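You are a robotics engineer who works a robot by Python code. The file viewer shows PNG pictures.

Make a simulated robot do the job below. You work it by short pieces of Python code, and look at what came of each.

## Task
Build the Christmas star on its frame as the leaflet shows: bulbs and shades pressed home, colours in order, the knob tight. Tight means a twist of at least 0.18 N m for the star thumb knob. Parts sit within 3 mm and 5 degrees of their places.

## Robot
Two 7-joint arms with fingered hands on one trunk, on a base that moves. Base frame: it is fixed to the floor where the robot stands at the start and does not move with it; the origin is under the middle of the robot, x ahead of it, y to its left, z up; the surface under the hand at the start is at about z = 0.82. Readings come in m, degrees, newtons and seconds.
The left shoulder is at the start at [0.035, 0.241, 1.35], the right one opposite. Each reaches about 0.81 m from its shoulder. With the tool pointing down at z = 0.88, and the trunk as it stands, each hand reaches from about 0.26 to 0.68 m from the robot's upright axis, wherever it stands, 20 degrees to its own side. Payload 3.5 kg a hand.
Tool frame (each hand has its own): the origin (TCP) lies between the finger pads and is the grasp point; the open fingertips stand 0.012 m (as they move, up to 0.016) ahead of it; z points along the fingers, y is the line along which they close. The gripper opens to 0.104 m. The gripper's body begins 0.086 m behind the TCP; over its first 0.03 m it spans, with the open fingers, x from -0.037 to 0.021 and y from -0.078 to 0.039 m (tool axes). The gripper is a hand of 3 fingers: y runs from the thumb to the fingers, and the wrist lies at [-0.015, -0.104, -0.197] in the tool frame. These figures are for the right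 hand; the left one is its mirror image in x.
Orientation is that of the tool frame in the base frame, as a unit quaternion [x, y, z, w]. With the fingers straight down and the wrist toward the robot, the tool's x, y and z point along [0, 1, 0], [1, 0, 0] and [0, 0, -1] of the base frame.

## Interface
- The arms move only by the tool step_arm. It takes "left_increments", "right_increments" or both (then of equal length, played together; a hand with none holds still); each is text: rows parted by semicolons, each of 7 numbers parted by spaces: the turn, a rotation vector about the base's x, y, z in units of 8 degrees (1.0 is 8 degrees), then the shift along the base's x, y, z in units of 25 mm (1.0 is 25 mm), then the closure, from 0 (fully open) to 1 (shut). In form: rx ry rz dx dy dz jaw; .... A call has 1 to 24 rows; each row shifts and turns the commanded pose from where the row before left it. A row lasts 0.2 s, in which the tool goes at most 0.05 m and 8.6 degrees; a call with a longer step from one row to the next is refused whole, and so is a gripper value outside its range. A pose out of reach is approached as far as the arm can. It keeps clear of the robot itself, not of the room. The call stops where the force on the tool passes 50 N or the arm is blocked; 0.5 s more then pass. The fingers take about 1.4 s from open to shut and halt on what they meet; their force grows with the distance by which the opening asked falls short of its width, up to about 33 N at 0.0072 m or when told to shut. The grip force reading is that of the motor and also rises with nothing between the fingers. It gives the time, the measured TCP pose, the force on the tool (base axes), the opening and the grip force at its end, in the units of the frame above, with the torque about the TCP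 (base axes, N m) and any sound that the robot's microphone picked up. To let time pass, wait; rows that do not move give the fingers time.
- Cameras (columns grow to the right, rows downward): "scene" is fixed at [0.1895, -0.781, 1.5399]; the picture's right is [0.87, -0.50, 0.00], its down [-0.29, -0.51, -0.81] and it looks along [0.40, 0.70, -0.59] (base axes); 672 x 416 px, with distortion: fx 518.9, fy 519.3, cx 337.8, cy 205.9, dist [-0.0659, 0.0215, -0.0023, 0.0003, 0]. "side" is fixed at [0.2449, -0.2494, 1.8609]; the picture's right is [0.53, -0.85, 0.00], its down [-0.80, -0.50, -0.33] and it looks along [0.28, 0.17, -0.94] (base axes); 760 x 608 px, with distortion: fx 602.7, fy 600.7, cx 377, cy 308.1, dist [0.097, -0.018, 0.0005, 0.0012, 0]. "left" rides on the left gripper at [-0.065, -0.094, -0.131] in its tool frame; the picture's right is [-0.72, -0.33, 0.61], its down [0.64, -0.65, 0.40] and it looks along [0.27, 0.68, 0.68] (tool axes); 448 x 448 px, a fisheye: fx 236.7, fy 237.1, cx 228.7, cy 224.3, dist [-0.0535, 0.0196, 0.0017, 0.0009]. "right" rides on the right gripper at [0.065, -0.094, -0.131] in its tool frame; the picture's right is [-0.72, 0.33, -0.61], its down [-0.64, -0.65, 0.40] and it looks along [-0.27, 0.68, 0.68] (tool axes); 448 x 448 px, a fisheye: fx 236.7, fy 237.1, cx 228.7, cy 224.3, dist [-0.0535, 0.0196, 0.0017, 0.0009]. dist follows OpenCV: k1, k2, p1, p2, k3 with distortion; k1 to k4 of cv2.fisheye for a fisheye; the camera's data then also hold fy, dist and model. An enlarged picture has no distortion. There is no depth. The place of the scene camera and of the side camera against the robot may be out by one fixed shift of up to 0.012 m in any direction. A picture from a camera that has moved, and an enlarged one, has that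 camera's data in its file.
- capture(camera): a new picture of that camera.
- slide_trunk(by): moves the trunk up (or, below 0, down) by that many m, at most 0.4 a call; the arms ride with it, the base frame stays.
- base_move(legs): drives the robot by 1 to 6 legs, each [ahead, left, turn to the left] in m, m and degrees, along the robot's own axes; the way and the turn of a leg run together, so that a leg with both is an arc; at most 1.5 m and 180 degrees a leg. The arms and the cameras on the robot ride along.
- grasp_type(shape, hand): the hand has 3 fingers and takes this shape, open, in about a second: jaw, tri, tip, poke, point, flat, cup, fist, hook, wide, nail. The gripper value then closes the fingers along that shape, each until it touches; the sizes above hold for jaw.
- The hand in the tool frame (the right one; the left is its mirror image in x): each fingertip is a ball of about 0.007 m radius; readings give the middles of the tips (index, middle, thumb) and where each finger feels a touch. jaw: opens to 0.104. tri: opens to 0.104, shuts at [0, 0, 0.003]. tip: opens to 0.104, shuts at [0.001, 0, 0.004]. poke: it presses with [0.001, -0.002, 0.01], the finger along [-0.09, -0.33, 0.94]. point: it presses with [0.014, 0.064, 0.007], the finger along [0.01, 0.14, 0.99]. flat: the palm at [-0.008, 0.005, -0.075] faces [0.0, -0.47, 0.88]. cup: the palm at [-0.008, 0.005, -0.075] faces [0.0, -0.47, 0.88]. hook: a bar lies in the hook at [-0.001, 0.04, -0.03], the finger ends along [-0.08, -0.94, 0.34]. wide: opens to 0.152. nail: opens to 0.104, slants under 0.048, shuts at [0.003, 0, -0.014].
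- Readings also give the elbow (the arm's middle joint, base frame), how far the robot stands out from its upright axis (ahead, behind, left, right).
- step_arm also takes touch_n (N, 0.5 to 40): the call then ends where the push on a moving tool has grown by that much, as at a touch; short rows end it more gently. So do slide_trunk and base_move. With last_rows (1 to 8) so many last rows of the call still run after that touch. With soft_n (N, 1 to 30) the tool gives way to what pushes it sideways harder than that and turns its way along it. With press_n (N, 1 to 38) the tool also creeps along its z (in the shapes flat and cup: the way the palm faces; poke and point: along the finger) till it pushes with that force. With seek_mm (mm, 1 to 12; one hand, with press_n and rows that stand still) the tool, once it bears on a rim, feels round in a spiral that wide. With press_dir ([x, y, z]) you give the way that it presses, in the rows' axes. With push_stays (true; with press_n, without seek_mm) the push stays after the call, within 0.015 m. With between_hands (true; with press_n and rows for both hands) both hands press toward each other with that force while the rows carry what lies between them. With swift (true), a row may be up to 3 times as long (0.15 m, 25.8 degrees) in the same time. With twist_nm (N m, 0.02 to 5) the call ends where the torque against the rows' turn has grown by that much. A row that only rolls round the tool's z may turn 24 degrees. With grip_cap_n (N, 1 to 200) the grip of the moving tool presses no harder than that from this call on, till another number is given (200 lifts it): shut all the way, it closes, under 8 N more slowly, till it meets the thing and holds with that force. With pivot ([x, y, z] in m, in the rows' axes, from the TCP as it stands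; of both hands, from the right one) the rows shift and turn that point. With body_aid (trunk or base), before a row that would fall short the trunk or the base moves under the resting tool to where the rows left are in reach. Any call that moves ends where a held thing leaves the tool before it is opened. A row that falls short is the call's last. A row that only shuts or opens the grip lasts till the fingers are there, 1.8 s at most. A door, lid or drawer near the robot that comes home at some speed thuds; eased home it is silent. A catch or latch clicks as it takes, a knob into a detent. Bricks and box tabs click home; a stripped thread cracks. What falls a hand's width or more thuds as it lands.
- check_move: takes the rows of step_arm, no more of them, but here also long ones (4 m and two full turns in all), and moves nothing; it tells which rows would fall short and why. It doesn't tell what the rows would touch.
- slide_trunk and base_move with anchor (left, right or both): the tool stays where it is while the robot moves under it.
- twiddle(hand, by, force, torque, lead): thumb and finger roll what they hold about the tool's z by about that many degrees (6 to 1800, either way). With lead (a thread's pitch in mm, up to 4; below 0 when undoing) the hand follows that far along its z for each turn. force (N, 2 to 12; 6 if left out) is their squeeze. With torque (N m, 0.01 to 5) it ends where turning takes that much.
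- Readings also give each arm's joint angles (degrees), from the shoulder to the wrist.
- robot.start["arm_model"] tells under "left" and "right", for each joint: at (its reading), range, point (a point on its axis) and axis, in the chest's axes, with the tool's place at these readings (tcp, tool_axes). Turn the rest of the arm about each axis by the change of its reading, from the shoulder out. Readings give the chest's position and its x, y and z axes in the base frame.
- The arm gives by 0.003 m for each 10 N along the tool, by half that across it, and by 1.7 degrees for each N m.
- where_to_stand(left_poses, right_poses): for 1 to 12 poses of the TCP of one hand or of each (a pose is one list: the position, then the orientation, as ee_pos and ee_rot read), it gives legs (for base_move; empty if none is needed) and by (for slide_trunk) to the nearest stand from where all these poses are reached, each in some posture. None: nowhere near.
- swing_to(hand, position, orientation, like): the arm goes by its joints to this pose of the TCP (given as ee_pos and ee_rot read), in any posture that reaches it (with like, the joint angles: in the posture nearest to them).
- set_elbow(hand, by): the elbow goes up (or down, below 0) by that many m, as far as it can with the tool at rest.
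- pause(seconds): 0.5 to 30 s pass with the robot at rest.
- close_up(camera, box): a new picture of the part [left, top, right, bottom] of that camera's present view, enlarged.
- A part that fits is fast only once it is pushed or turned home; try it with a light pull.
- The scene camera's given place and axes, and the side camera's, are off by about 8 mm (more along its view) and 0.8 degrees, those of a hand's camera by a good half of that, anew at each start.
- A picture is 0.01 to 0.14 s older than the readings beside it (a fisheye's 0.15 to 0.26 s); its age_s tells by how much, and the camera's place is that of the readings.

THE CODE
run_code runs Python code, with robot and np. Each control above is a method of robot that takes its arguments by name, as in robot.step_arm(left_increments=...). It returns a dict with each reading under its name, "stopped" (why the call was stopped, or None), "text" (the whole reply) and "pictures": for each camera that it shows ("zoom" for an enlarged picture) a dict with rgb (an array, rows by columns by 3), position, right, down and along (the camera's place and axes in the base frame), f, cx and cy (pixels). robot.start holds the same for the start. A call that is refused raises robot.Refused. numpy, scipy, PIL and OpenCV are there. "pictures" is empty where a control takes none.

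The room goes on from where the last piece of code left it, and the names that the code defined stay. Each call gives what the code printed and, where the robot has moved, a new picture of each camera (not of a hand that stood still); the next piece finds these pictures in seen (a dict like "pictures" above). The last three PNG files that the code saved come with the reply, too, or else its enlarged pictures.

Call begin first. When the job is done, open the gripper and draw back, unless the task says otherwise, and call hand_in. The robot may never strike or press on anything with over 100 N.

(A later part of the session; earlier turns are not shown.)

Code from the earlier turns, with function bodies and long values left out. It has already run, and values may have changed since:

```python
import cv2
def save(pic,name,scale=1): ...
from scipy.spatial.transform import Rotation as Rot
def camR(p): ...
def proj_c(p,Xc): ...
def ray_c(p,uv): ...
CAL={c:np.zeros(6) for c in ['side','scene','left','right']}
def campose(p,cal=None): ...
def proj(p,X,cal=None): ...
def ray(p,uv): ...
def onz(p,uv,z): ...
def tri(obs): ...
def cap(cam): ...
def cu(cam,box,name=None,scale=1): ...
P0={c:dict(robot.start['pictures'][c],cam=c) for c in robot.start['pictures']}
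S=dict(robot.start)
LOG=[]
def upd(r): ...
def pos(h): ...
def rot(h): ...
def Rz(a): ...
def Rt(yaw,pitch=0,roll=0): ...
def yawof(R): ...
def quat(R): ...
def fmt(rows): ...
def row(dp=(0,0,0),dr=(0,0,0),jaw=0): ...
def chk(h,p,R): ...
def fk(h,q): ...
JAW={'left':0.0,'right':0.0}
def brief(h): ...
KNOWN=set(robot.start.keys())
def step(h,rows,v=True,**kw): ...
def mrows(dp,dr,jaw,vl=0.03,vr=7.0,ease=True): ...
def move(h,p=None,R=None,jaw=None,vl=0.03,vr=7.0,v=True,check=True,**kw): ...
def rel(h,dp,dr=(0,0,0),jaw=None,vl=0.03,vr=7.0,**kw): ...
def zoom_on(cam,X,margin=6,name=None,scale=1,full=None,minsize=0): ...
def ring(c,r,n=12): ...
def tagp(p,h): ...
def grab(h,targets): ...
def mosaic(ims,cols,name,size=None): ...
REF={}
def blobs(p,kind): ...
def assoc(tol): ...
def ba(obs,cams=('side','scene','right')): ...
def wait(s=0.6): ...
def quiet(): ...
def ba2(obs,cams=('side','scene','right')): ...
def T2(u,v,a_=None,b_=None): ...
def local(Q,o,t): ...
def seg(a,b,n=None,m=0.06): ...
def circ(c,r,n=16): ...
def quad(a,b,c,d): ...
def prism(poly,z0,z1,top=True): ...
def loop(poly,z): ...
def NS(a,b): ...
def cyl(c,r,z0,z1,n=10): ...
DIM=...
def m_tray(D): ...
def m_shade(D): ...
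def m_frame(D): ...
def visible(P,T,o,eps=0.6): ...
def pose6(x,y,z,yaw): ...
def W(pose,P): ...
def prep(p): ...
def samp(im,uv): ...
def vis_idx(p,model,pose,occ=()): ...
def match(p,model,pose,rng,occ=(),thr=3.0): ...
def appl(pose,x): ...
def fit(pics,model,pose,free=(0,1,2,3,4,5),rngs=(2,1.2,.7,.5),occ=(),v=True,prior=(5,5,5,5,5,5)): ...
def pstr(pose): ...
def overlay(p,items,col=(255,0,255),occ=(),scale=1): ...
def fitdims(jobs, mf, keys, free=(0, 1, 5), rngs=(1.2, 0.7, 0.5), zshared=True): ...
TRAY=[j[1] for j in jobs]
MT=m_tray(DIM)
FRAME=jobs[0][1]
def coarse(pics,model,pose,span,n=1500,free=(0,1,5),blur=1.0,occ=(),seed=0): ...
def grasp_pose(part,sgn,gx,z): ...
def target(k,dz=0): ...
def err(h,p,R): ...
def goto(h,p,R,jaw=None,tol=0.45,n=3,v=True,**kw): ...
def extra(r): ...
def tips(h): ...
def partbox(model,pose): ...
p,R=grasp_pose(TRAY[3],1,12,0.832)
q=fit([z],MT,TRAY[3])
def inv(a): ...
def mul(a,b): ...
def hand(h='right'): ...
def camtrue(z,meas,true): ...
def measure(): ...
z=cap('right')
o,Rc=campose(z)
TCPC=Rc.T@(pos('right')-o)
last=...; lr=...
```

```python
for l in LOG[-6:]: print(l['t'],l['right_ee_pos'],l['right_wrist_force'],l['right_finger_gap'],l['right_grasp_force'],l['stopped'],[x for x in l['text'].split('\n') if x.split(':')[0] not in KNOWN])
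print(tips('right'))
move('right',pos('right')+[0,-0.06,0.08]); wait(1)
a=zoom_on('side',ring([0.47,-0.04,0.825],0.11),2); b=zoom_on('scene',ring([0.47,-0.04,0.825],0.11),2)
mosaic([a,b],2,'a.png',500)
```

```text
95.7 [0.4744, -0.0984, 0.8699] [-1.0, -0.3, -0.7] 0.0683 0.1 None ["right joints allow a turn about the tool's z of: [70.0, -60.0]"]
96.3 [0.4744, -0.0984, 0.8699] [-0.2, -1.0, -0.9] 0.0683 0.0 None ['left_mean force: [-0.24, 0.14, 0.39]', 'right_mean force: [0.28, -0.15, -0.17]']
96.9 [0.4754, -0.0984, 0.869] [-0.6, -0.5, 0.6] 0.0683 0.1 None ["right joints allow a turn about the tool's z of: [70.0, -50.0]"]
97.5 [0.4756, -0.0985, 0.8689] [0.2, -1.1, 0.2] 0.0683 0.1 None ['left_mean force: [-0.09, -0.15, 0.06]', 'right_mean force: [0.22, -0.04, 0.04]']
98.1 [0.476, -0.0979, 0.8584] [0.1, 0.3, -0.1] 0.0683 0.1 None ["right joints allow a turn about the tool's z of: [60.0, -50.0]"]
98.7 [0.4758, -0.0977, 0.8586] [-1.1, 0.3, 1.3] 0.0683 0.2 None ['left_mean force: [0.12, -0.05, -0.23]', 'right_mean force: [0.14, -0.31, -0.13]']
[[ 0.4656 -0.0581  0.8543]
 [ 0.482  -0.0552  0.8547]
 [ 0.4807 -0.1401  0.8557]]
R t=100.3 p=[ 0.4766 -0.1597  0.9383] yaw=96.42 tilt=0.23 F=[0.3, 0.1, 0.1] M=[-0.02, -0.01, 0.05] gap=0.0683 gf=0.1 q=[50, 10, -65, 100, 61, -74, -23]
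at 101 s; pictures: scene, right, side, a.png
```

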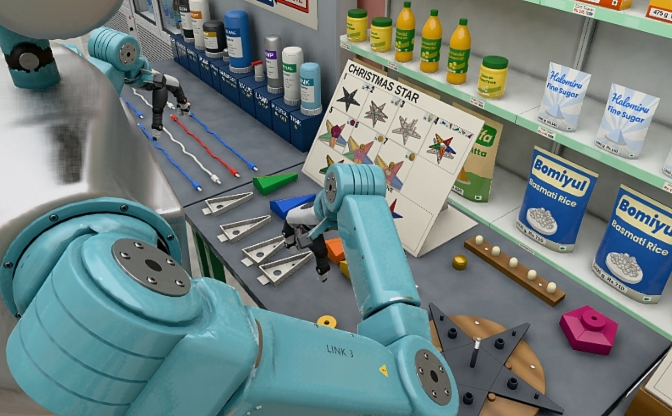

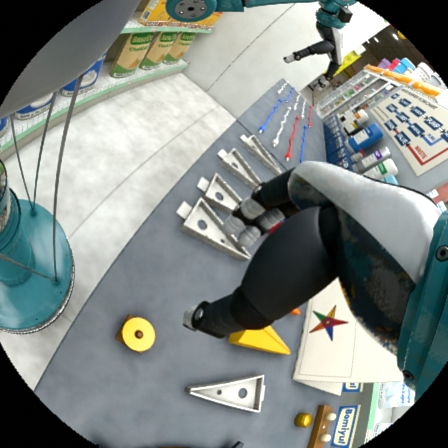

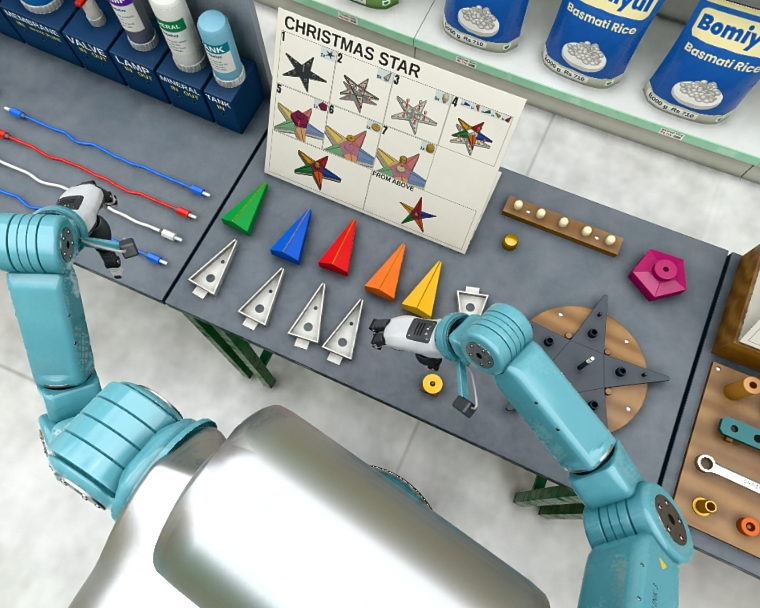

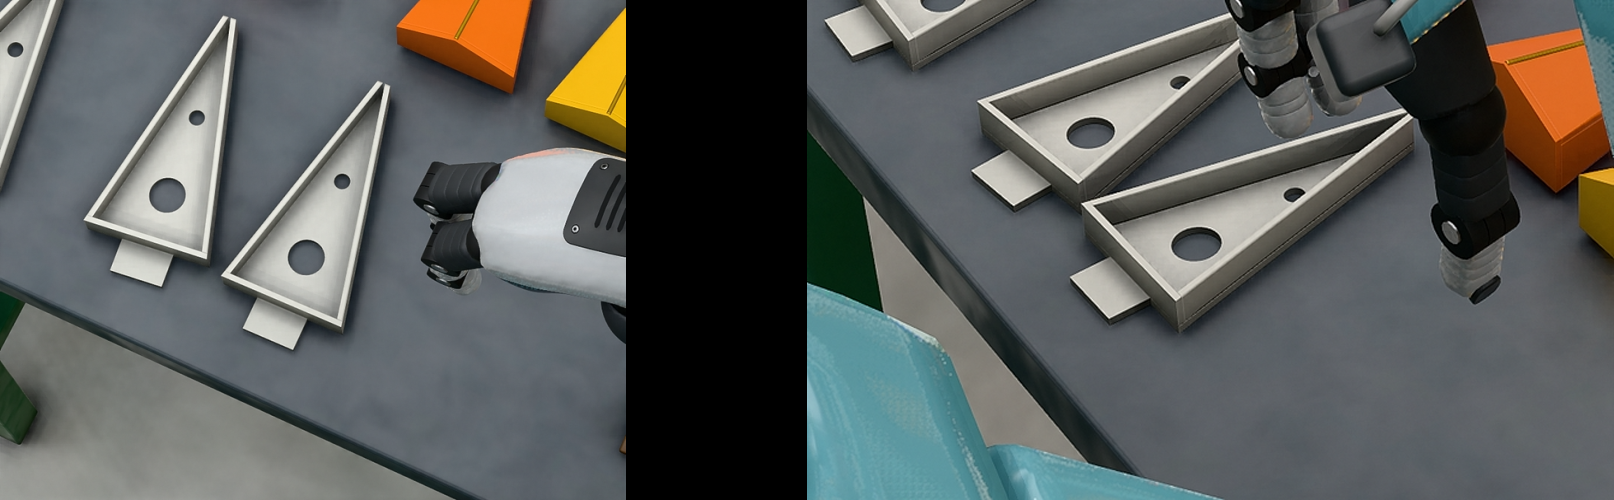

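```python
h=onz(P0['side'],(341.5,341),0.822); q=coarse([a,b],MT,pose6(h[0],h[1],0.8197,8),(5,5,6),600); TRAY[3]=fit([a,b],MT,q,(0,1,5))
fit([a,b],MT,TRAY[2],(0,1,5))
def fit2(pics,model,pose,span=3,free=(0,1,2,3,4,5),n=400,occ=(),v=True,aspan=1.5):
    q=coarse(pics,model,pose,(span,span,span,aspan),n,free=(0,1,2,5),blur=0.6,occ=occ)
    return fit(pics,model,q,free,rngs=(1.5,1,.6,.4),occ=occ,v=v)
p,R=grasp_pose(TRAY[3],1,16,0.832)
move('right',p+[0,0,0.06],R,jaw=0.52); wait(.6)
def measure():
    z=zoom_on('right',partbox(MT,TRAY[3]),8); q=fit2([z],MT,TRAY[3],v=False)
    c=camtrue(z,q,TRAY[3]); return c[0]+c[1]@TCPC
last=measure(); lr=pos('right')
for d in [(3,0,0),(0,3,0),(0,0,-3),(-3,0,0),(0,-3,0),(0,0,-5),(0,0,-10)]:
    step('right',[row(np.array(d)/1000,(0,0,0),JAW['right'])],v=False); wait(.6); m=measure()
    print(d,'vision',((m-last)*1000).round(2),'reading',((pos('right')-lr)*1000).round(2),'read-vis',((pos('right')-m)*1000).round(2)); last=m; lr=pos('right')
print((m-p)*1000,S['right_fingertips']); quiet()
```

```text
fit p=[464.1 -41.1 819.7] yaw=8.42 pitch=0.00 roll=0.00 n [(245, 246), (238, 243)] med 0.03
  fit p=[455.6  26.4 819.7] yaw=13.89 pitch=0.00 roll=0.00 n [(246, 246), (223, 240)] med 0.03
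R t=102.9 p=[ 0.4752 -0.0377  0.8917] yaw=98.15 tilt=0.47 F=[-0.2, 0.2, -0.2] M=[-0.01, 0.0, -0.03] gap=0.0482 gf=0.0 q=[61, -11, -82, 68, 70, -56, -26]
(3, 0, 0) vision [ 3.48  0.66 -0.1 ] reading [4.6 0.8 0.1] read-vis [-1.49  0.36 -1.15]
(0, 3, 0) vision [0.   2.9  1.08] reading [-0.1  3.   2.1] read-vis [-1.59  0.46 -0.13]
(0, 0, -3) vision [ 0.51 -0.65 -4.12] reading [ 1.4 -0.4 -6.2] read-vis [-0.71  0.71 -2.21]
(-3, 0, 0) vision [-3.67 -0.23  0.11] reading [-3.4 -1.   0.7] read-vis [-0.44 -0.06 -1.62]
(0, -3, 0) vision [ 0.02 -3.03  0.09] reading [-0.8 -2.1 -0.8] read-vis [-1.26  0.87 -2.51]
(0, 0, -5) vision [-0.03  0.34 -5.25] reading [ 0.   0.  -4.1] read-vis [-1.24  0.53 -1.36]
(0, 0, -10) vision [ 0.62  0.33 -9.64] reading [ 0.2  0.1 -9.7] read-vis [-1.65  0.3  -1.41]
[-0.9908  0.9699 43.3146] [[0.0062, 0.0319, 0.0032], [-0.0115, 0.0313, 0.0044], [0.0005, -0.0336, 0.003]]
at 112 s; pictures: scene, right, side, q.png
```

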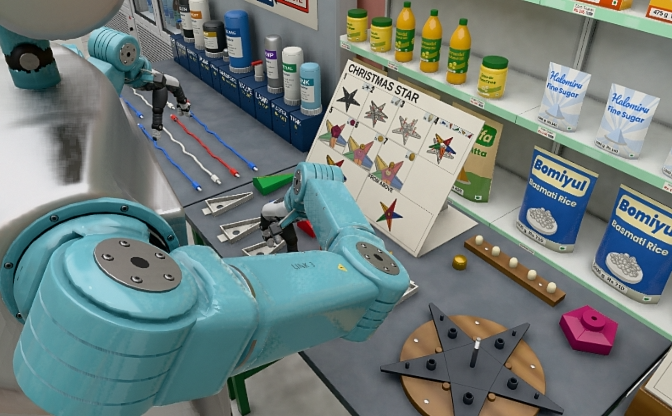

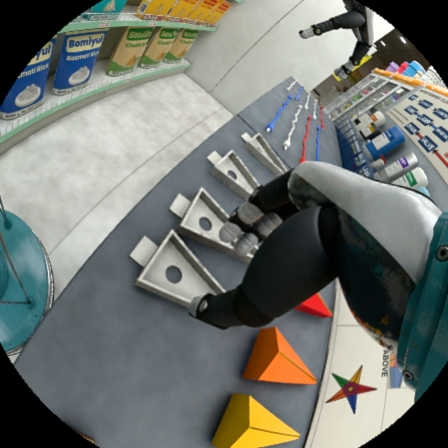

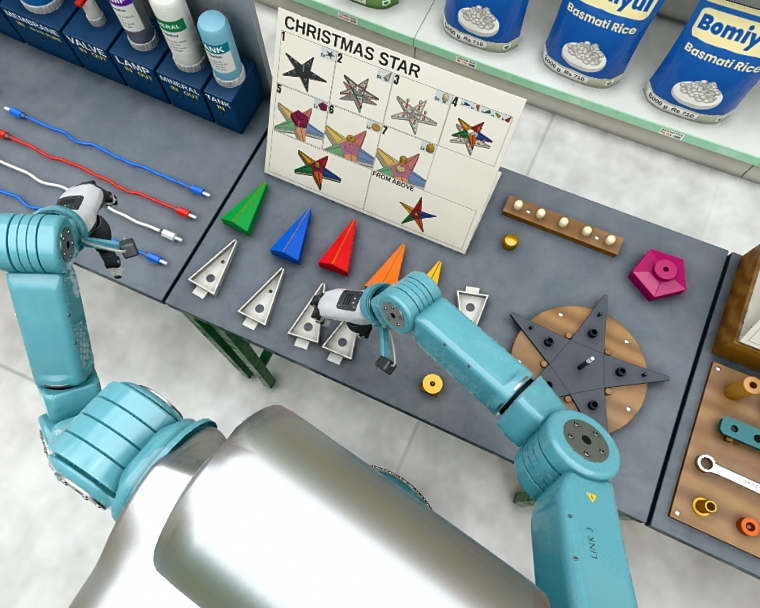

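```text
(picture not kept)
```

```python
rel('right',[0.0015,-0.0005,-0.032],vl=0.012,touch_n=3); wait(.6); m=measure(); print((m-p)*1000,(pos('right')-p)*1000)
r=rel('right',[0,0,-0.016],vl=0.002,touch_n=2); wait(.6); print(brief('right'),S['right_mean force'])
m=measure(); print((m-p)*1000,(pos('right')-p)*1000); print(tips('right'))
z=zoom_on('right',partbox(MT,TRAY[3]),8,'a.png',scale=1.3)
```

```text
R t=113.4 p=[ 0.4793 -0.0379  0.8413] yaw=98.26 tilt=0.46 F=[-0.5, 0.2, 0.7] M=[0.0, -0.03, 0.01] gap=0.0492 gf=0.1 q=[58, -13, -86, 58, 73, -49, -34]
[ 0.5209  0.5195 11.2871] [-0.7422  1.0726  9.4   ]
R t=116.0 p=[ 0.4783 -0.0382  0.8323] yaw=98.26 tilt=0.46 F=[-0.1, -0.3, 0.7] M=[-0.01, -0.02, -0.01] gap=0.0495 gf=0.1 q=[57, -14, -86, 56, 73, -48, -35]
    stopped in row 8 (right hand): the force on the tool changed by as much as was asked; the commanded pose now lies on the row's line, as far along as the tool got ['right_touch: [-, -, [0.003, -0.0375, 0.0116]]', "stopped in row 8 (right hand): the force on the tool changed by as much as was asked; the commanded pose now lies on the row's line, as far along as the tool got"]
R t=116.6 p=[ 0.4783 -0.0383  0.8323] yaw=98.26 tilt=0.46 F=[-0.4, 0.0, 0.4] M=[-0.04, 0.0, 0.0] gap=0.0495 gf=0.0 q=[57, -14, -86, 56, 73, -48, -35] [-0.18, -0.29, 0.22]
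[-0.0266  0.7299  1.4557] [-1.6422  0.4726  0.3   ]
[[ 0.4676 -0.0076  0.8292]
 [ 0.4851 -0.0057  0.8278]
 [ 0.4826 -0.0716  0.8293]]
at 117 s; pictures: scene, right, side, a.png
```

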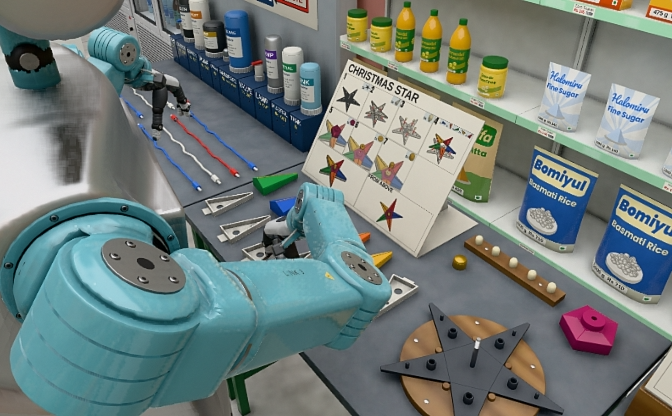

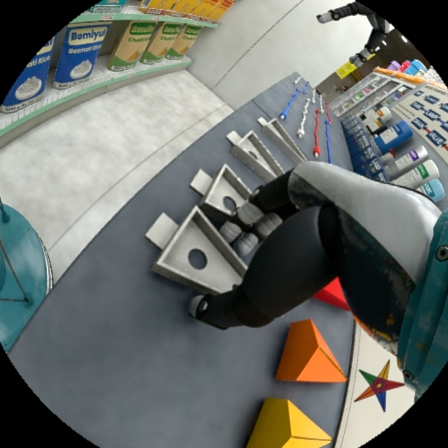

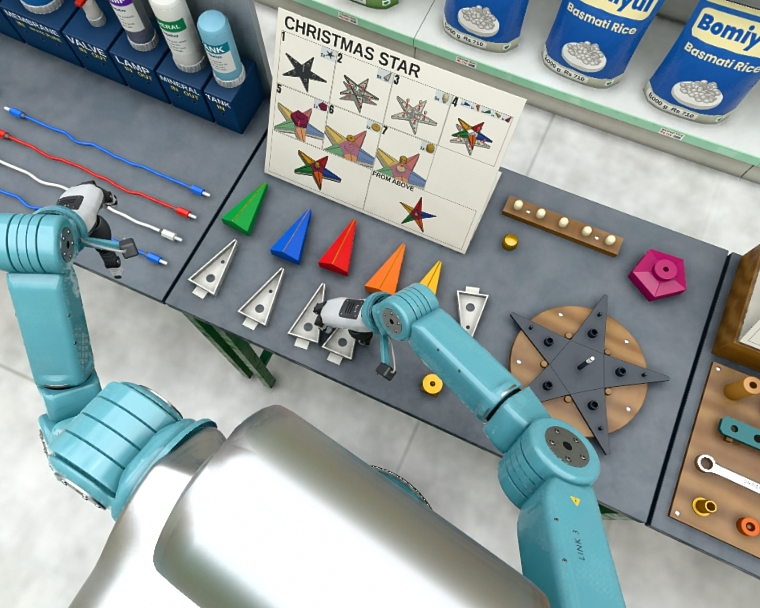

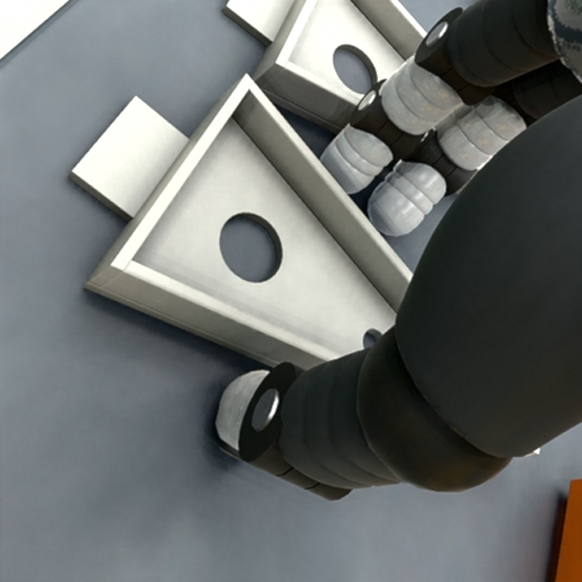

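```python
step('right',[row([0,0,0.001],(0,0,0),JAW['right'])])
r=step('right',[row(jaw=1.0)],grip_cap_n=12); wait(.6); print(brief('right'),S['right_fingertips'])
z=zoom_on('right',partbox(MT,TRAY[3]),8,scale=1.3); q=coarse([z],MT,TRAY[3],(4,4,2,14),1200,free=(0,1,2,5)); q=fit([z],MT,q); G=mul(inv(hand()),q); print('in hand',pstr(G))
im1=overlay(z,[(MT,q)])
rel('right',[0,0,0.03],vl=0.008); wait(.6); print(S['right_fingertips'])
q=mul(hand(),G); z=zoom_on('right',partbox(MT,q),8,scale=1.3); q=fit2([z],MT,q); G=mul(inv(hand()),q); print('in hand',pstr(G))
mosaic([im1,overlay(z,[(MT,q)])],2,'a.png')
```

```text
R t=117.1 p=[ 0.4784 -0.0385  0.8331] yaw=98.38 tilt=0.46 F=[-0.2, -0.1, 0.3] M=[-0.02, 0.06, 0.0] gap=0.0500 gf=0.1 q=[57, -14, -86, 56, 73, -48, -35]
R t=118.2 p=[ 0.4786 -0.0385  0.8333] yaw=98.38 tilt=0.46 F=[0.2, 0.6, 0.9] M=[0.0, -0.01, -0.01] gap=0.0344 gf=12.6 q=[57, -14, -86, 56, 73, -48, -35]
    None ['left_mean force: [-0.04, 0.14, -0.1]', 'right_mean force: [-0.22, -0.02, 0.19]', 'right_touch: [[0.007, 0.0201, 0.0038], [-0.0087, 0.0158, 0.0038], [0.0016, -0.0199, 0.003]]']
R t=118.8 p=[ 0.4785 -0.0385  0.8332] yaw=98.38 tilt=0.46 F=[-0.2, 0.7, 0.0] M=[-0.02, 0.02, 0.02] gap=0.0326 gf=11.7 q=[57, -14, -86, 56, 73, -48, -35] [[0.006, 0.0246, 0.0037], [-0.0116, 0.0229, 0.004], [0.0, -0.0241, 0.003]]
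  fit p=[462.3 -39.5 820.4] yaw=9.22 pitch=0.43 roll=-1.33 n [(166, 246)] med 0.05
in hand p=[16.1  1.4 12.9] yaw=179.16 pitch=0.03 roll=178.63
R t=120.3 p=[ 0.4789 -0.0368  0.8635] yaw=98.38 tilt=0.46 F=[0.8, 0.1, 0.5] M=[-0.02, 0.0, 0.02] gap=0.0325 gf=12.1 q=[60, -12, -85, 62, 72, -51, -30]
    None ['right_touch: [[0.0067, 0.021, 0.0037], [-0.0103, 0.0179, 0.0031], [0.0014, -0.0196, 0.0034]]']
[[0.006, 0.0246, 0.0037], [-0.0104, 0.022, 0.0028], [0.0, -0.0241, 0.003]]
  fit p=[462.7 -39.9 851.1] yaw=8.97 pitch=-0.74 roll=-1.03 n [(159, 246)] med 0.05
in hand p=[16.6 -0.6 12.3] yaw=179.29 pitch=1.20 roll=178.93
at 121 s; pictures: scene, right, side, a.png
```

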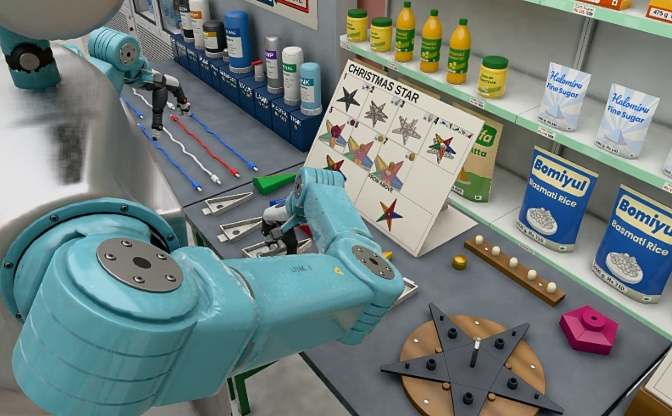

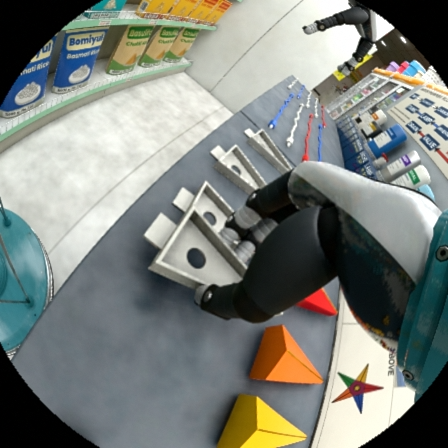

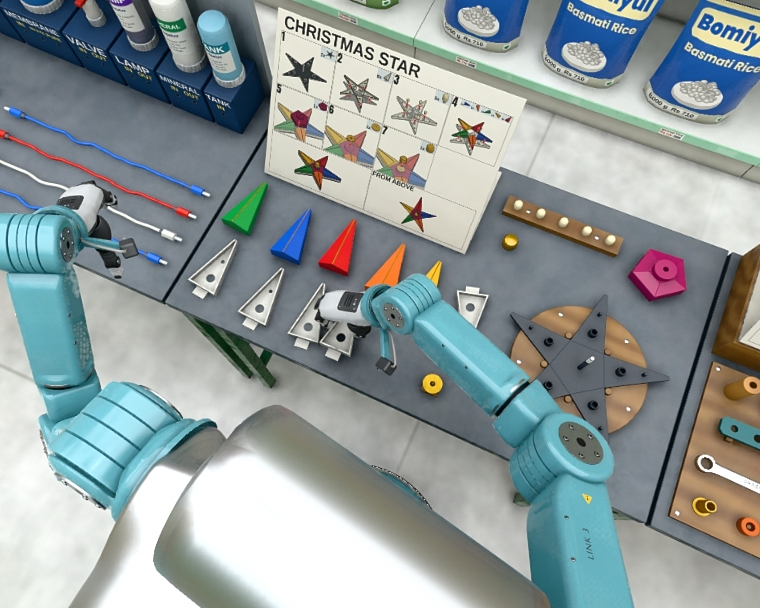

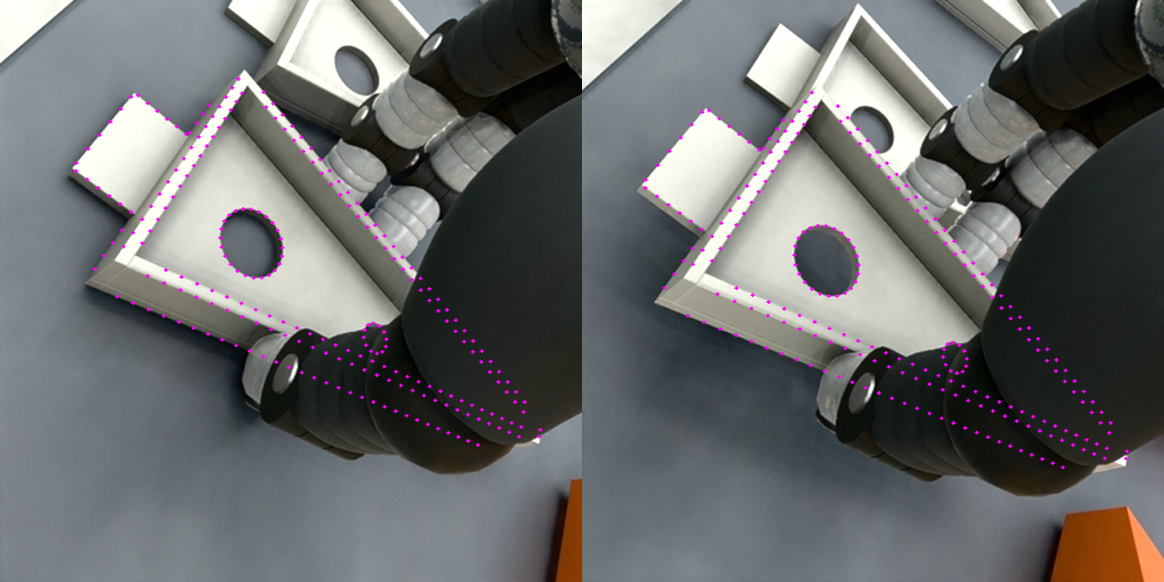

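```python
def campose(p,cal=None):
    c=(cal or CAL)[p['cam']]; R=camR(p)
    q=(np.array(p['position'])+R@c[:3], R@Rot.from_rotvec(c[3:]).as_matrix())
    return mul(p['fix'],q) if 'fix' in p else q
DIM.update(ft=6.,rd=108.,dx=0.,dy=0.,zd=-6.,hp=63.5,rpt=3.)
def m_frame2(D):
    E,T=m_frame(D); E=[E]; c,s=np.cos(np.radians(36)),np.sin(np.radians(36))
    for k in range(5):
        R=Rz(72*k)[:2,:2]; o=[tuple(R@p) for p in[(D['ri']*c,-D['ri']*s),(D['rt'],-D['wt']),(D['rt'],D['wt']),(D['ri']*c,D['ri']*s)]]
        E+=loop(o,-D['ft'])[:3]
    return np.vstack(E),T
jobs=[[[REF['side','frame'],REF['scene','frame']],FRAME]]
fitdims(jobs,m_frame2,['ri','rt','wt','rsock','hs','rin','ft']); FRAME=jobs[0][1]; MF=m_frame2(DIM)
def merge(items,org):
    E=[];T=[]
    for m,q in items:
        t,R=mul(inv(org),q); E.append(np.c_[m[0][:,:3]@R.T+t*1000,m[0][:,3:]@R.T]); T.append(m[1]@R.T+t*1000)
    return np.vstack(E),np.vstack(T)
HPOLY=np.array([(192,285),(205,281),(232,281),(241,262),(232,254),(218,232),(222,222),(238,203),(262,184),(298,158),(460,190),(460,410),(393,373),(333,286),(302,309),(262,328),(232,324),(213,321),(195,307)],float)
def addmask(z,poly=None):
    poly=HPOLY if poly is None else poly; f=P0[z['cam']]; pts=np.vstack([np.linspace(poly[i],poly[(i+1)%len(poly)],5) for i in range(len(poly))])
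    uv=proj_c(z,np.array([ray_c(f,u) for u in pts])); m=np.zeros(z['rgb'].shape[:2],np.uint8); cv2.fillPoly(m,[np.clip(uv,-2e4,2e4).astype(np.int32)],1); z['mask']=m>0; return z
PLACED=[]
def world(): return merge([(MF,FRAME)]+PLACED,FRAME)
def handfor(tgt,G): return mul(tgt,inv(G))
hp=handfor(target(1,30),G); print(pstr(hp))
rel('right',[0,0,0.09]); 
move('right',[0.56,-0.36,0.96],Rt(55)); move('right',hp[0]+[0,0,0.08],hp[1]); move('right',*hp); wait(.6)
q=mul(hand(),G); z=addmask(zoom_on('right',partbox(MT,q),25,scale=1.5)); q=fit2([z],MT,q); G=mul(inv(hand()),q); print('in hand',pstr(G))
MW=world(); f=fit2([z],MW,FRAME,occ=[(MT,q)]); print(pstr(FRAME))
im=overlay(z,[(MT,q),(MW,f)],occ=[(MT,q)]); im[z['mask']]+=np.uint8(25); save(im,'a.png')
```

```text
{'ri': np.float64(50.01), 'rt': np.float64(145.8), 'wt': np.float64(3.1), 'rsock': np.float64(65.95), 'hs': np.float64(10.12), 'rin': np.float64(4.34), 'ft': np.float64(5.88)} med 0.07925651812283352
p=[ 636.7 -410.6  839.2] yaw=7.23 pitch=0.00 roll=0.00
p=[ 672.1 -485.5  881.2] yaw=114.55 pitch=-1.21 roll=178.95
R t=122.0 p=[ 0.4811 -0.0372  0.9527] yaw=98.26 tilt=0.36 F=[0.2, -0.3, 0.1] M=[-0.02, 0.0, -0.02] gap=0.0323 gf=11.7 q=[72, -10, -86, 74, 78, -56, -19]
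    None ['right_touch: [[0.0072, 0.0199, 0.0044], [-0.01, 0.0153, 0.0036], [0.0007, -0.0183, 0.0034]]']
R t=124.9 p=[ 0.5585 -0.3595  0.9596] yaw=55.45 tilt=0.62 F=[-0.6, -0.9, 0.0] M=[-0.01, 0.04, 0.03] gap=0.0323 gf=11.6 q=[69, 50, -81, 117, 61, -52, 15]
    None ['right_touch: [[0.0065, 0.02, 0.0038], [-0.0087, 0.0168, 0.0042], [-0.0004, -0.0191, 0.0036]]']
R t=126.8 p=[ 0.6728 -0.4878  0.9621] yaw=24.23 tilt=1.26 F=[-0.7, 0.3, 0.2] M=[-0.04, 0.05, -0.01] gap=0.0315 gf=12.1 q=[68, 54, -74, 99, 59, -50, 25]
    None ['right_touch: [[0.0073, 0.0204, 0.0032], [-0.0088, 0.0169, 0.0041], [0.0008, -0.0192, 0.0026]]']
R t=128.0 p=[ 0.6704 -0.4839  0.8797] yaw=24.33 tilt=1.38 F=[-0.6, -0.2, 0.2] M=[-0.01, 0.0, -0.05] gap=0.0322 gf=12.1 q=[60, 50, -78, 91, 53, -40, 26]
    None ['right_touch: [[0.0071, 0.0205, 0.0038], [-0.0093, 0.0157, 0.0029], [0.0008, -0.0192, 0.0027]]']
  fit p=[ 662.5 -468.6  867.9] yaw=-65.44 pitch=1.20 roll=0.18 n [(123, 125)] med 0.07
in hand p=[17.2 -1.  12.5] yaw=179.69 pitch=-0.13 roll=179.36
  fit p=[ 636.1 -409.8  839.1] yaw=7.18 pitch=-0.05 roll=-0.67 n [(110, 115)] med 0.05
p=[ 636.7 -410.6  839.2] yaw=7.23 pitch=0.00 roll=0.00
at 129 s; pictures: scene, right, side, a.png
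```

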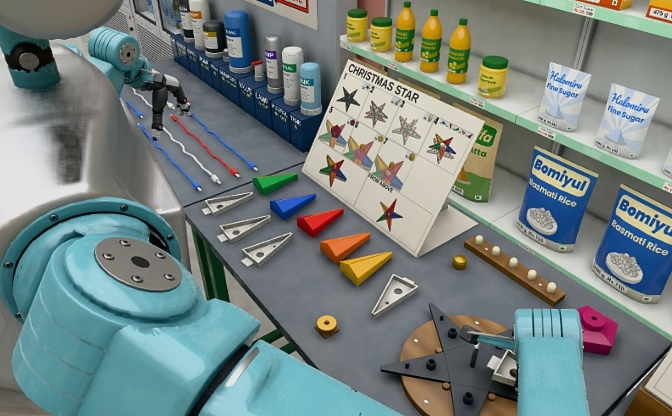

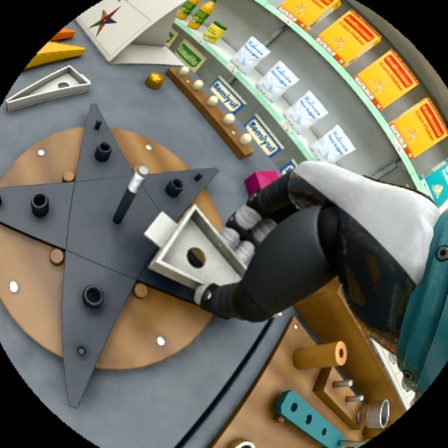

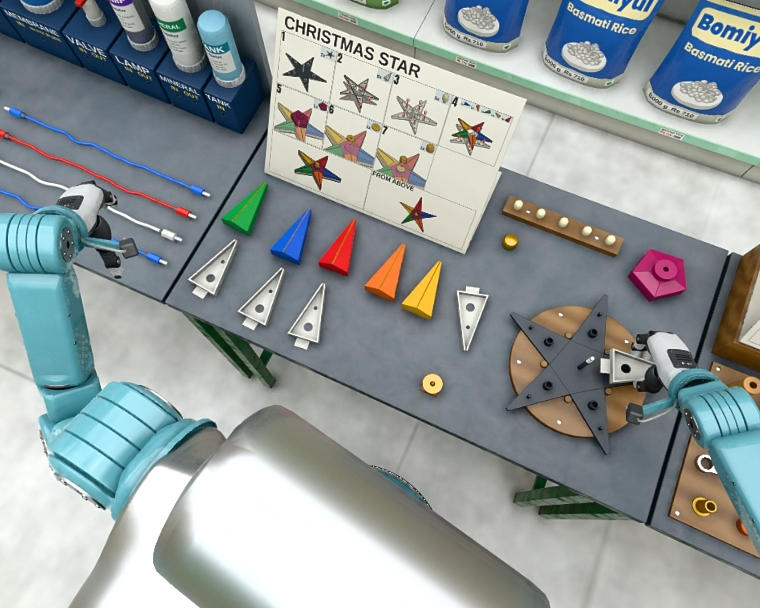

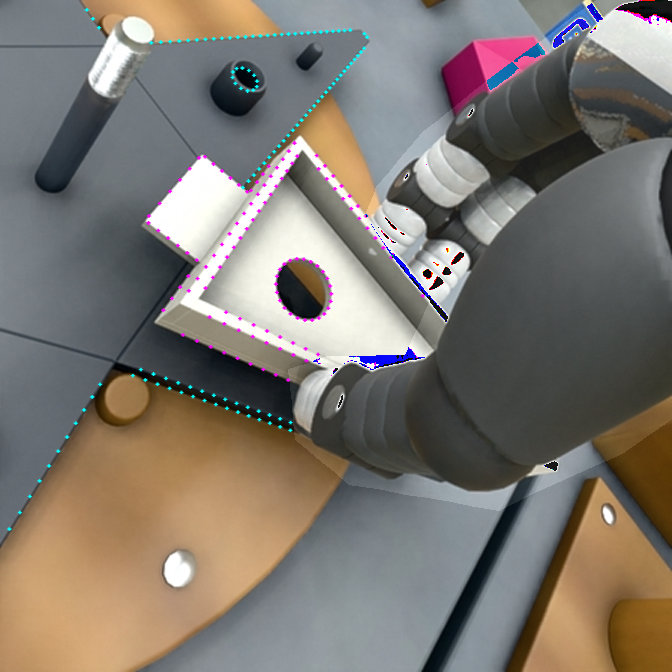

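```python
def relerr(q,t):
    d=mul(inv(t),q); e=Rot.from_matrix(d[1]).as_euler('ZYX',degrees=True); return np.r_[d[0]*1000,e]
def locate(h='right',occ=(),v=True):
    full=cap(h); z=addmask(zoom_on(h,ring(FRAME[0],0.10),0,full=full)); MW=world()
    f=fit2([z],MW,FRAME,occ=occ,v=False,span=2.5,n=240,aspan=0.7); fix=mul(FRAME,inv(f))
    if v: print('  frame seen at',relerr(f,FRAME).round(2))
    return fix,z,full
def assess(model,tgt,h='right',fixed=('side','scene'),name='a.png',v=True):
    global G,ZZ,QQ,HT
    q=mul(hand(h),G); full=cap(h); z=addmask(zoom_on(h,partbox(model,q),6,full=full))
    q=fit2([z],model,q,v=False,span=2.5,n=240); G=mul(inv(hand(h)),q)
    fix,zw,full=locate(h,[(model,q)],v); z['fix']=fix; zw['fix']=fix; q=mul(fix,q); HT=mul(fix,hand(h))
    if v: print('  in hand',pstr(G)); print('  hand cam: xyz yaw pitch roll',relerr(q,tgt).round(2))
    zs=[zoom_on(c,partbox(model,q),8) for c in fixed]
    if zs:
        q=fit([z]+zs,model,q,rngs=(1,.6,.4),v=False,occ=[(world(),FRAME)])
        if v: print('  joint   : xyz yaw pitch roll',relerr(q,tgt).round(2))
    ZZ=[z,zw]+zs; QQ=q
    if name: mosaic([overlay(z,[(model,q)])]+[overlay(p,[(model,q)]) for p in zs],3,name,400)
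    return q
def steer(q,tgt,h='right',gain=1.0,**kw):
    # move the hand so that the part goes from q to tgt
    new=mul(mul(tgt,inv(q)),HT); dp=new[0]-HT[0]; dr=np.degrees(Rot.from_matrix(new[1]@HT[1].T).as_rotvec())
    kw.setdefault('v',False); r=rel(h,dp*gain,dr*gain,vl=0.01,vr=3,**kw); wait(.6); return r
q=assess(MT,target(1)); steer(q,target(1,15)); q=assess(MT,target(1))
```

```text
frame seen at [-0.42  1.08 -0.9   0.13 -0.15  0.37]
  in hand p=[17.1 -0.8 12.6] yaw=179.62 pitch=-0.09 roll=179.47
  hand cam: xyz yaw pitch roll [-1.48 -1.1  29.79 -0.73  0.85  0.04]
  joint   : xyz yaw pitch roll [-1.59 -0.85 27.97 -0.75  1.25  0.47]
  frame seen at [ 0.36  1.04 -1.24  0.   -0.    0.43]
  in hand p=[17.  -0.4 12. ] yaw=179.83 pitch=-0.37 roll=179.24
  hand cam: xyz yaw pitch roll [ 0.51 -0.39 18.35  0.25 -0.01 -0.64]
  joint   : xyz yaw pitch roll [ 0.44 -0.43 18.42  0.38 -0.05 -0.78]
at 130 s; pictures: scene, right, side, a.png
```

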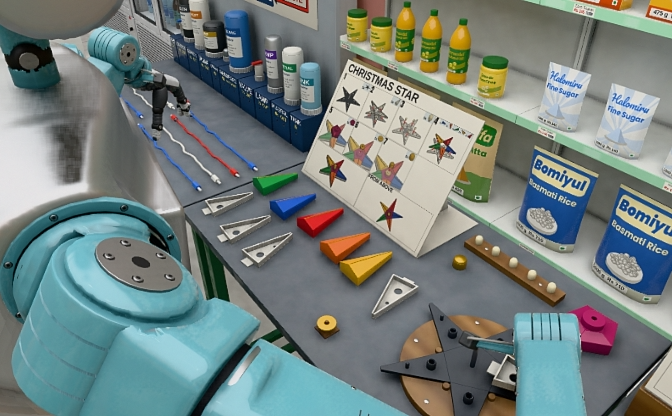

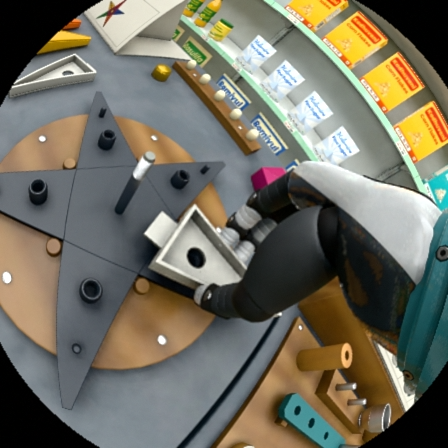

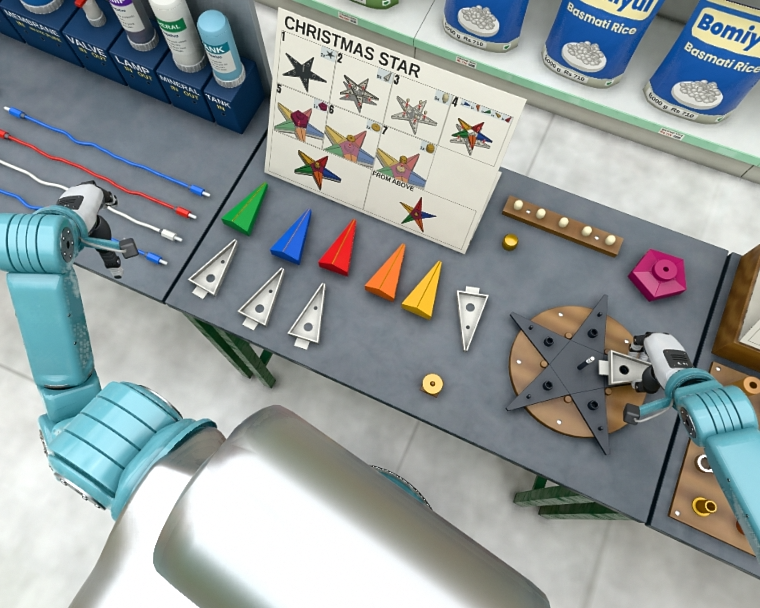

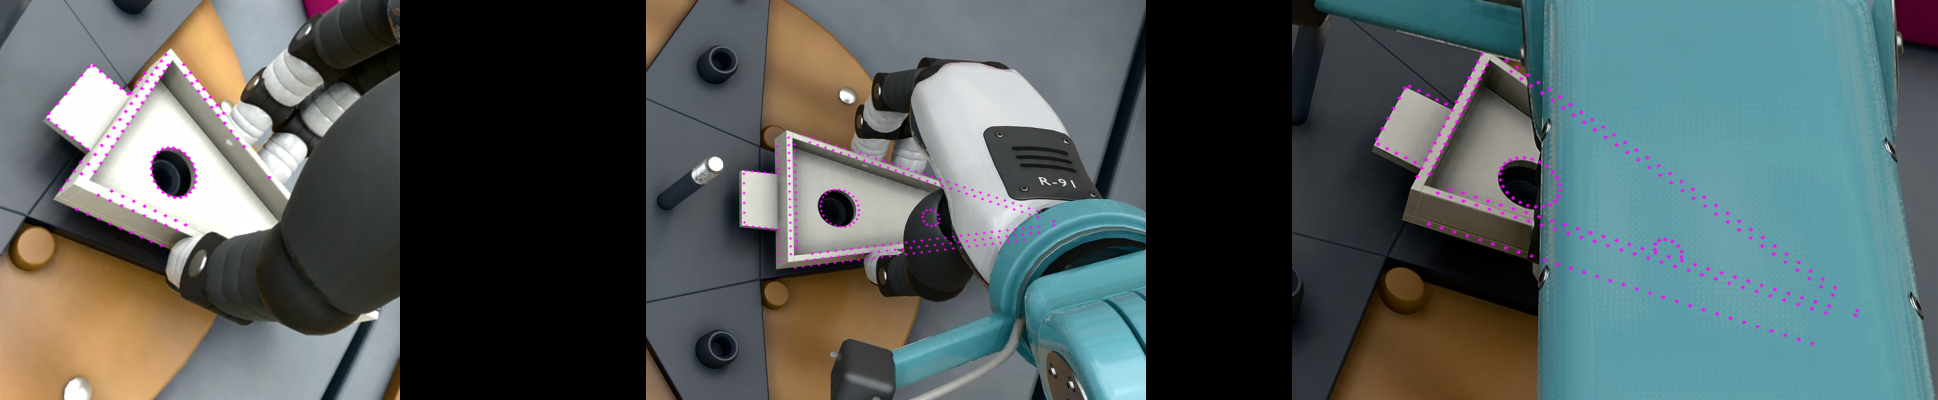

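```python
def hcat(ims,name,size=400):
    ims=[i['rgb'] if isinstance(i,dict) else i for i in ims]
    save(np.hstack([cv2.resize(i,(int(i.shape[1]*size/i.shape[0]),size),interpolation=cv2.INTER_AREA if i.shape[0]>size else cv2.INTER_CUBIC) for i in ims]),name)
z,zw,s1,s2=ZZ
def tealmask(p):
    im=p['rgb'].astype(int); m=((im[...,1]-im[...,0])>28)&((im[...,2]-im[...,0])>28)&(abs(im[...,2]-im[...,1])<35)
    m=cv2.morphologyEx(m.astype(np.uint8),cv2.MORPH_OPEN,np.ones((5,5),np.uint8)); m=cv2.morphologyEx(m,cv2.MORPH_CLOSE,np.ones((25,25),np.uint8))
    p['mask']=cv2.dilate(m,np.ones((15,15),np.uint8))>0; return p
tealmask(s1); tealmask(s2)
qf=fit2([s1,s2],MT,QQ,span=3); print(relerr(qf,target(1)).round(2))
qh=fit2([z],MT,qf); print(relerr(qh,target(1)).round(2))
qw=fit2([zw],MT,qf); print(relerr(qw,target(1)).round(2))
print(z['f'],z['cx'],z['cy'],zw['f'],zw['cx'],zw['cy'])
hcat([overlay(z,[(MT,qf)],scale=1.5),overlay(zw,[(MT,qf),(world(),FRAME)],occ=[(MT,qf)],scale=1.5)],'a.png',672)
hcat([overlay(s1,[(MT,qf),(world(),FRAME)],occ=[(MT,qf)]),overlay(s2,[(MT,qf),(world(),FRAME)],occ=[(MT,qf)])[:,:350]],'b.png',607)
```

```text
fit p=[ 664.9 -470.4  855.4] yaw=-64.53 pitch=0.20 roll=-0.01 n [(163, 229), (90, 90)] med 0.06
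[ 0.09  0.06 16.2   0.24  0.2  -0.01]
  fit p=[ 664.7 -470.9  857.6] yaw=-64.52 pitch=-0.01 roll=-0.64 n [(118, 125)] med 0.08
[ 0.51 -0.39 18.34  0.25 -0.01 -0.64]
  fit p=[ 663.1 -471.4  858.8] yaw=-65.11 pitch=-0.69 roll=-3.10 n [(84, 125)] med 0.11
[ 0.2  -2.01 19.57 -0.34 -0.69 -3.1 ]
601.4 277.4 106.0 151.4 324.4 123.2
at 130 s; pictures: a.png, b.png
```

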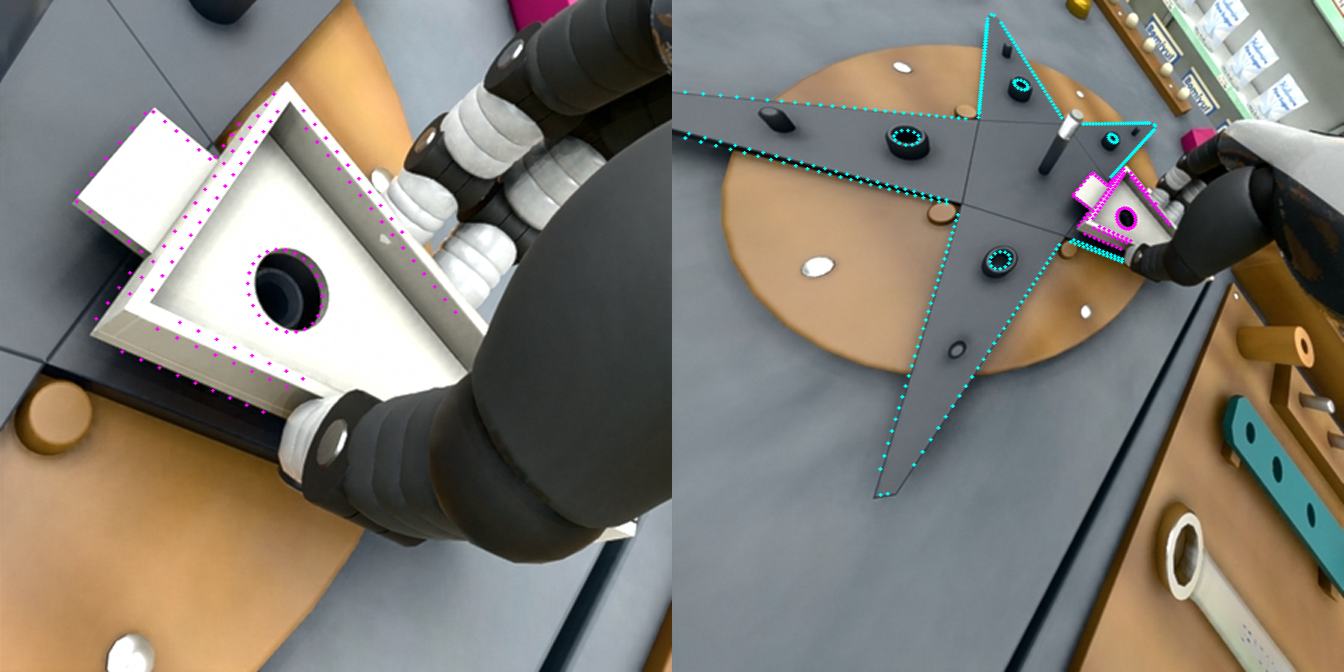

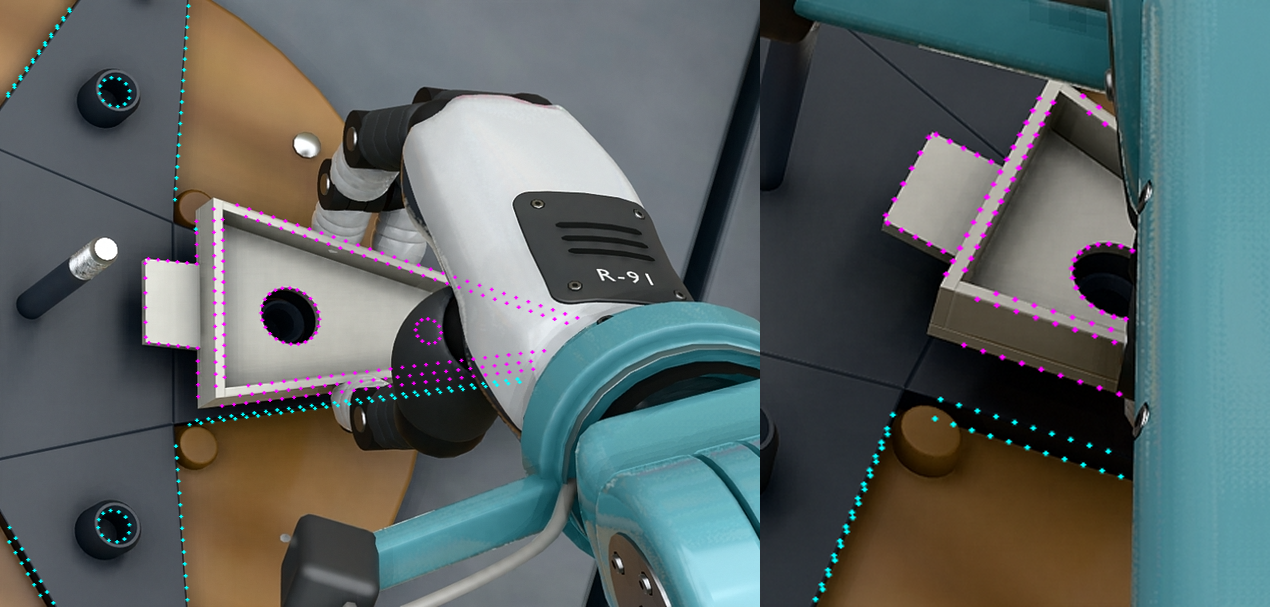

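```python
def prep(p):
    if 'f32b' not in p: p['f32b']=cv2.GaussianBlur(p['rgb'].astype(np.float32),(0,0),0.8)
    return p['f32b']
# test of unbiased edges on the stored views
zw.pop('fix'); z.pop('fix'); f=fit2([zw,z],world(),FRAME,occ=[(MT,QQ)],span=2); z['fix']=zw['fix']=mul(FRAME,inv(f))
print(relerr(fit2([z],MT,qf),target(1)).round(2), relerr(fit2([s1,s2],MT,qf),target(1)).round(2))
def fixedfit(model,q,name=None,span=2.5,free=(0,1,2,3,4,5),cams=('side','scene'),occ=None,v=False):
    occ=[(world(),FRAME)] if occ is None else occ
    zs=[tealmask(zoom_on(c,partbox(model,q),8)) for c in cams]; q=fit2(zs,model,q,span=span,free=free,occ=occ,v=v)
    if name: hcat([overlay(p,[(model,q)],occ=occ) for p in zs],name,400)
    return q
r=rel('right',[0,0,-0.008],vl=0.002,touch_n=3); wait(.6)
q=fixedfit(MT,(qf[0]-[0,0,0.008],qf[1])); print(relerr(q,target(1)).round(2),S['right_mean force'])
if not r['stopped']:
    r=rel('right',[0,0,-0.011],vl=0.002,touch_n=3); wait(.6)
    q=fixedfit(MT,target(1,1),'a.png'); print(relerr(q,target(1)).round(2),S['right_mean force'])
```

```text
fit p=[ 636.9 -409.7  838.6] yaw=7.19 pitch=-0.02 roll=0.07 n [(237, 363), (46, 46)] med 0.09
  fit p=[ 664.9 -470.8  856.4] yaw=-64.43 pitch=0.29 roll=-0.49 n [(119, 125)] med 0.07
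  fit p=[ 664.9 -470.3  855.4] yaw=-64.53 pitch=0.26 roll=0.03 n [(170, 229), (90, 90)] med 0.06
[ 0.47 -0.15 17.21  0.34  0.29 -0.49] [ 0.07  0.08 16.2   0.23  0.26  0.03]
R t=131.5 p=[ 0.6718 -0.4852  0.8596] yaw=25.32 tilt=0.26 F=[-1.5, 0.6, 0.2] M=[0.01, -0.02, -0.01] gap=0.0321 gf=11.7 q=[59, 48, -78, 88, 52, -39, 24]
    None ['right_touch: [[0.0072, 0.02, 0.004], [-0.0098, 0.0157, 0.0027], [0.0012, -0.0183, 0.0036]]']
[-0.3   0.28  7.9   0.44  0.28 -0.09] [-0.08, -0.24, -0.64]
R t=134.0 p=[ 0.6718 -0.4852  0.8526] yaw=25.32 tilt=0.26 F=[-0.8, 0.4, 1.1] M=[0.0, 0.01, 0.02] gap=0.0327 gf=11.9 q=[58, 47, -79, 86, 52, -38, 24]
    stopped in row 7 (right hand): the force on the tool changed by as much as was asked; the commanded pose now lies on the row's line, as far along as the tool got ['right_touch: [[0.0073, 0.0199, 0.0042], [-0.0098, 0.0162, 0.0034], [0.0009, -0.0191, 0.0031]]', "stopped in row 7 (right hand): the force on the tool changed by as much as was asked; the commanded pose now lies on the row's line, as far along as the tool got"]
[-0.25  0.25  0.03  0.52  0.28 -0.39] [-0.58, -0.02, 0.9]
at 135 s; pictures: scene, right, side, a.png
```

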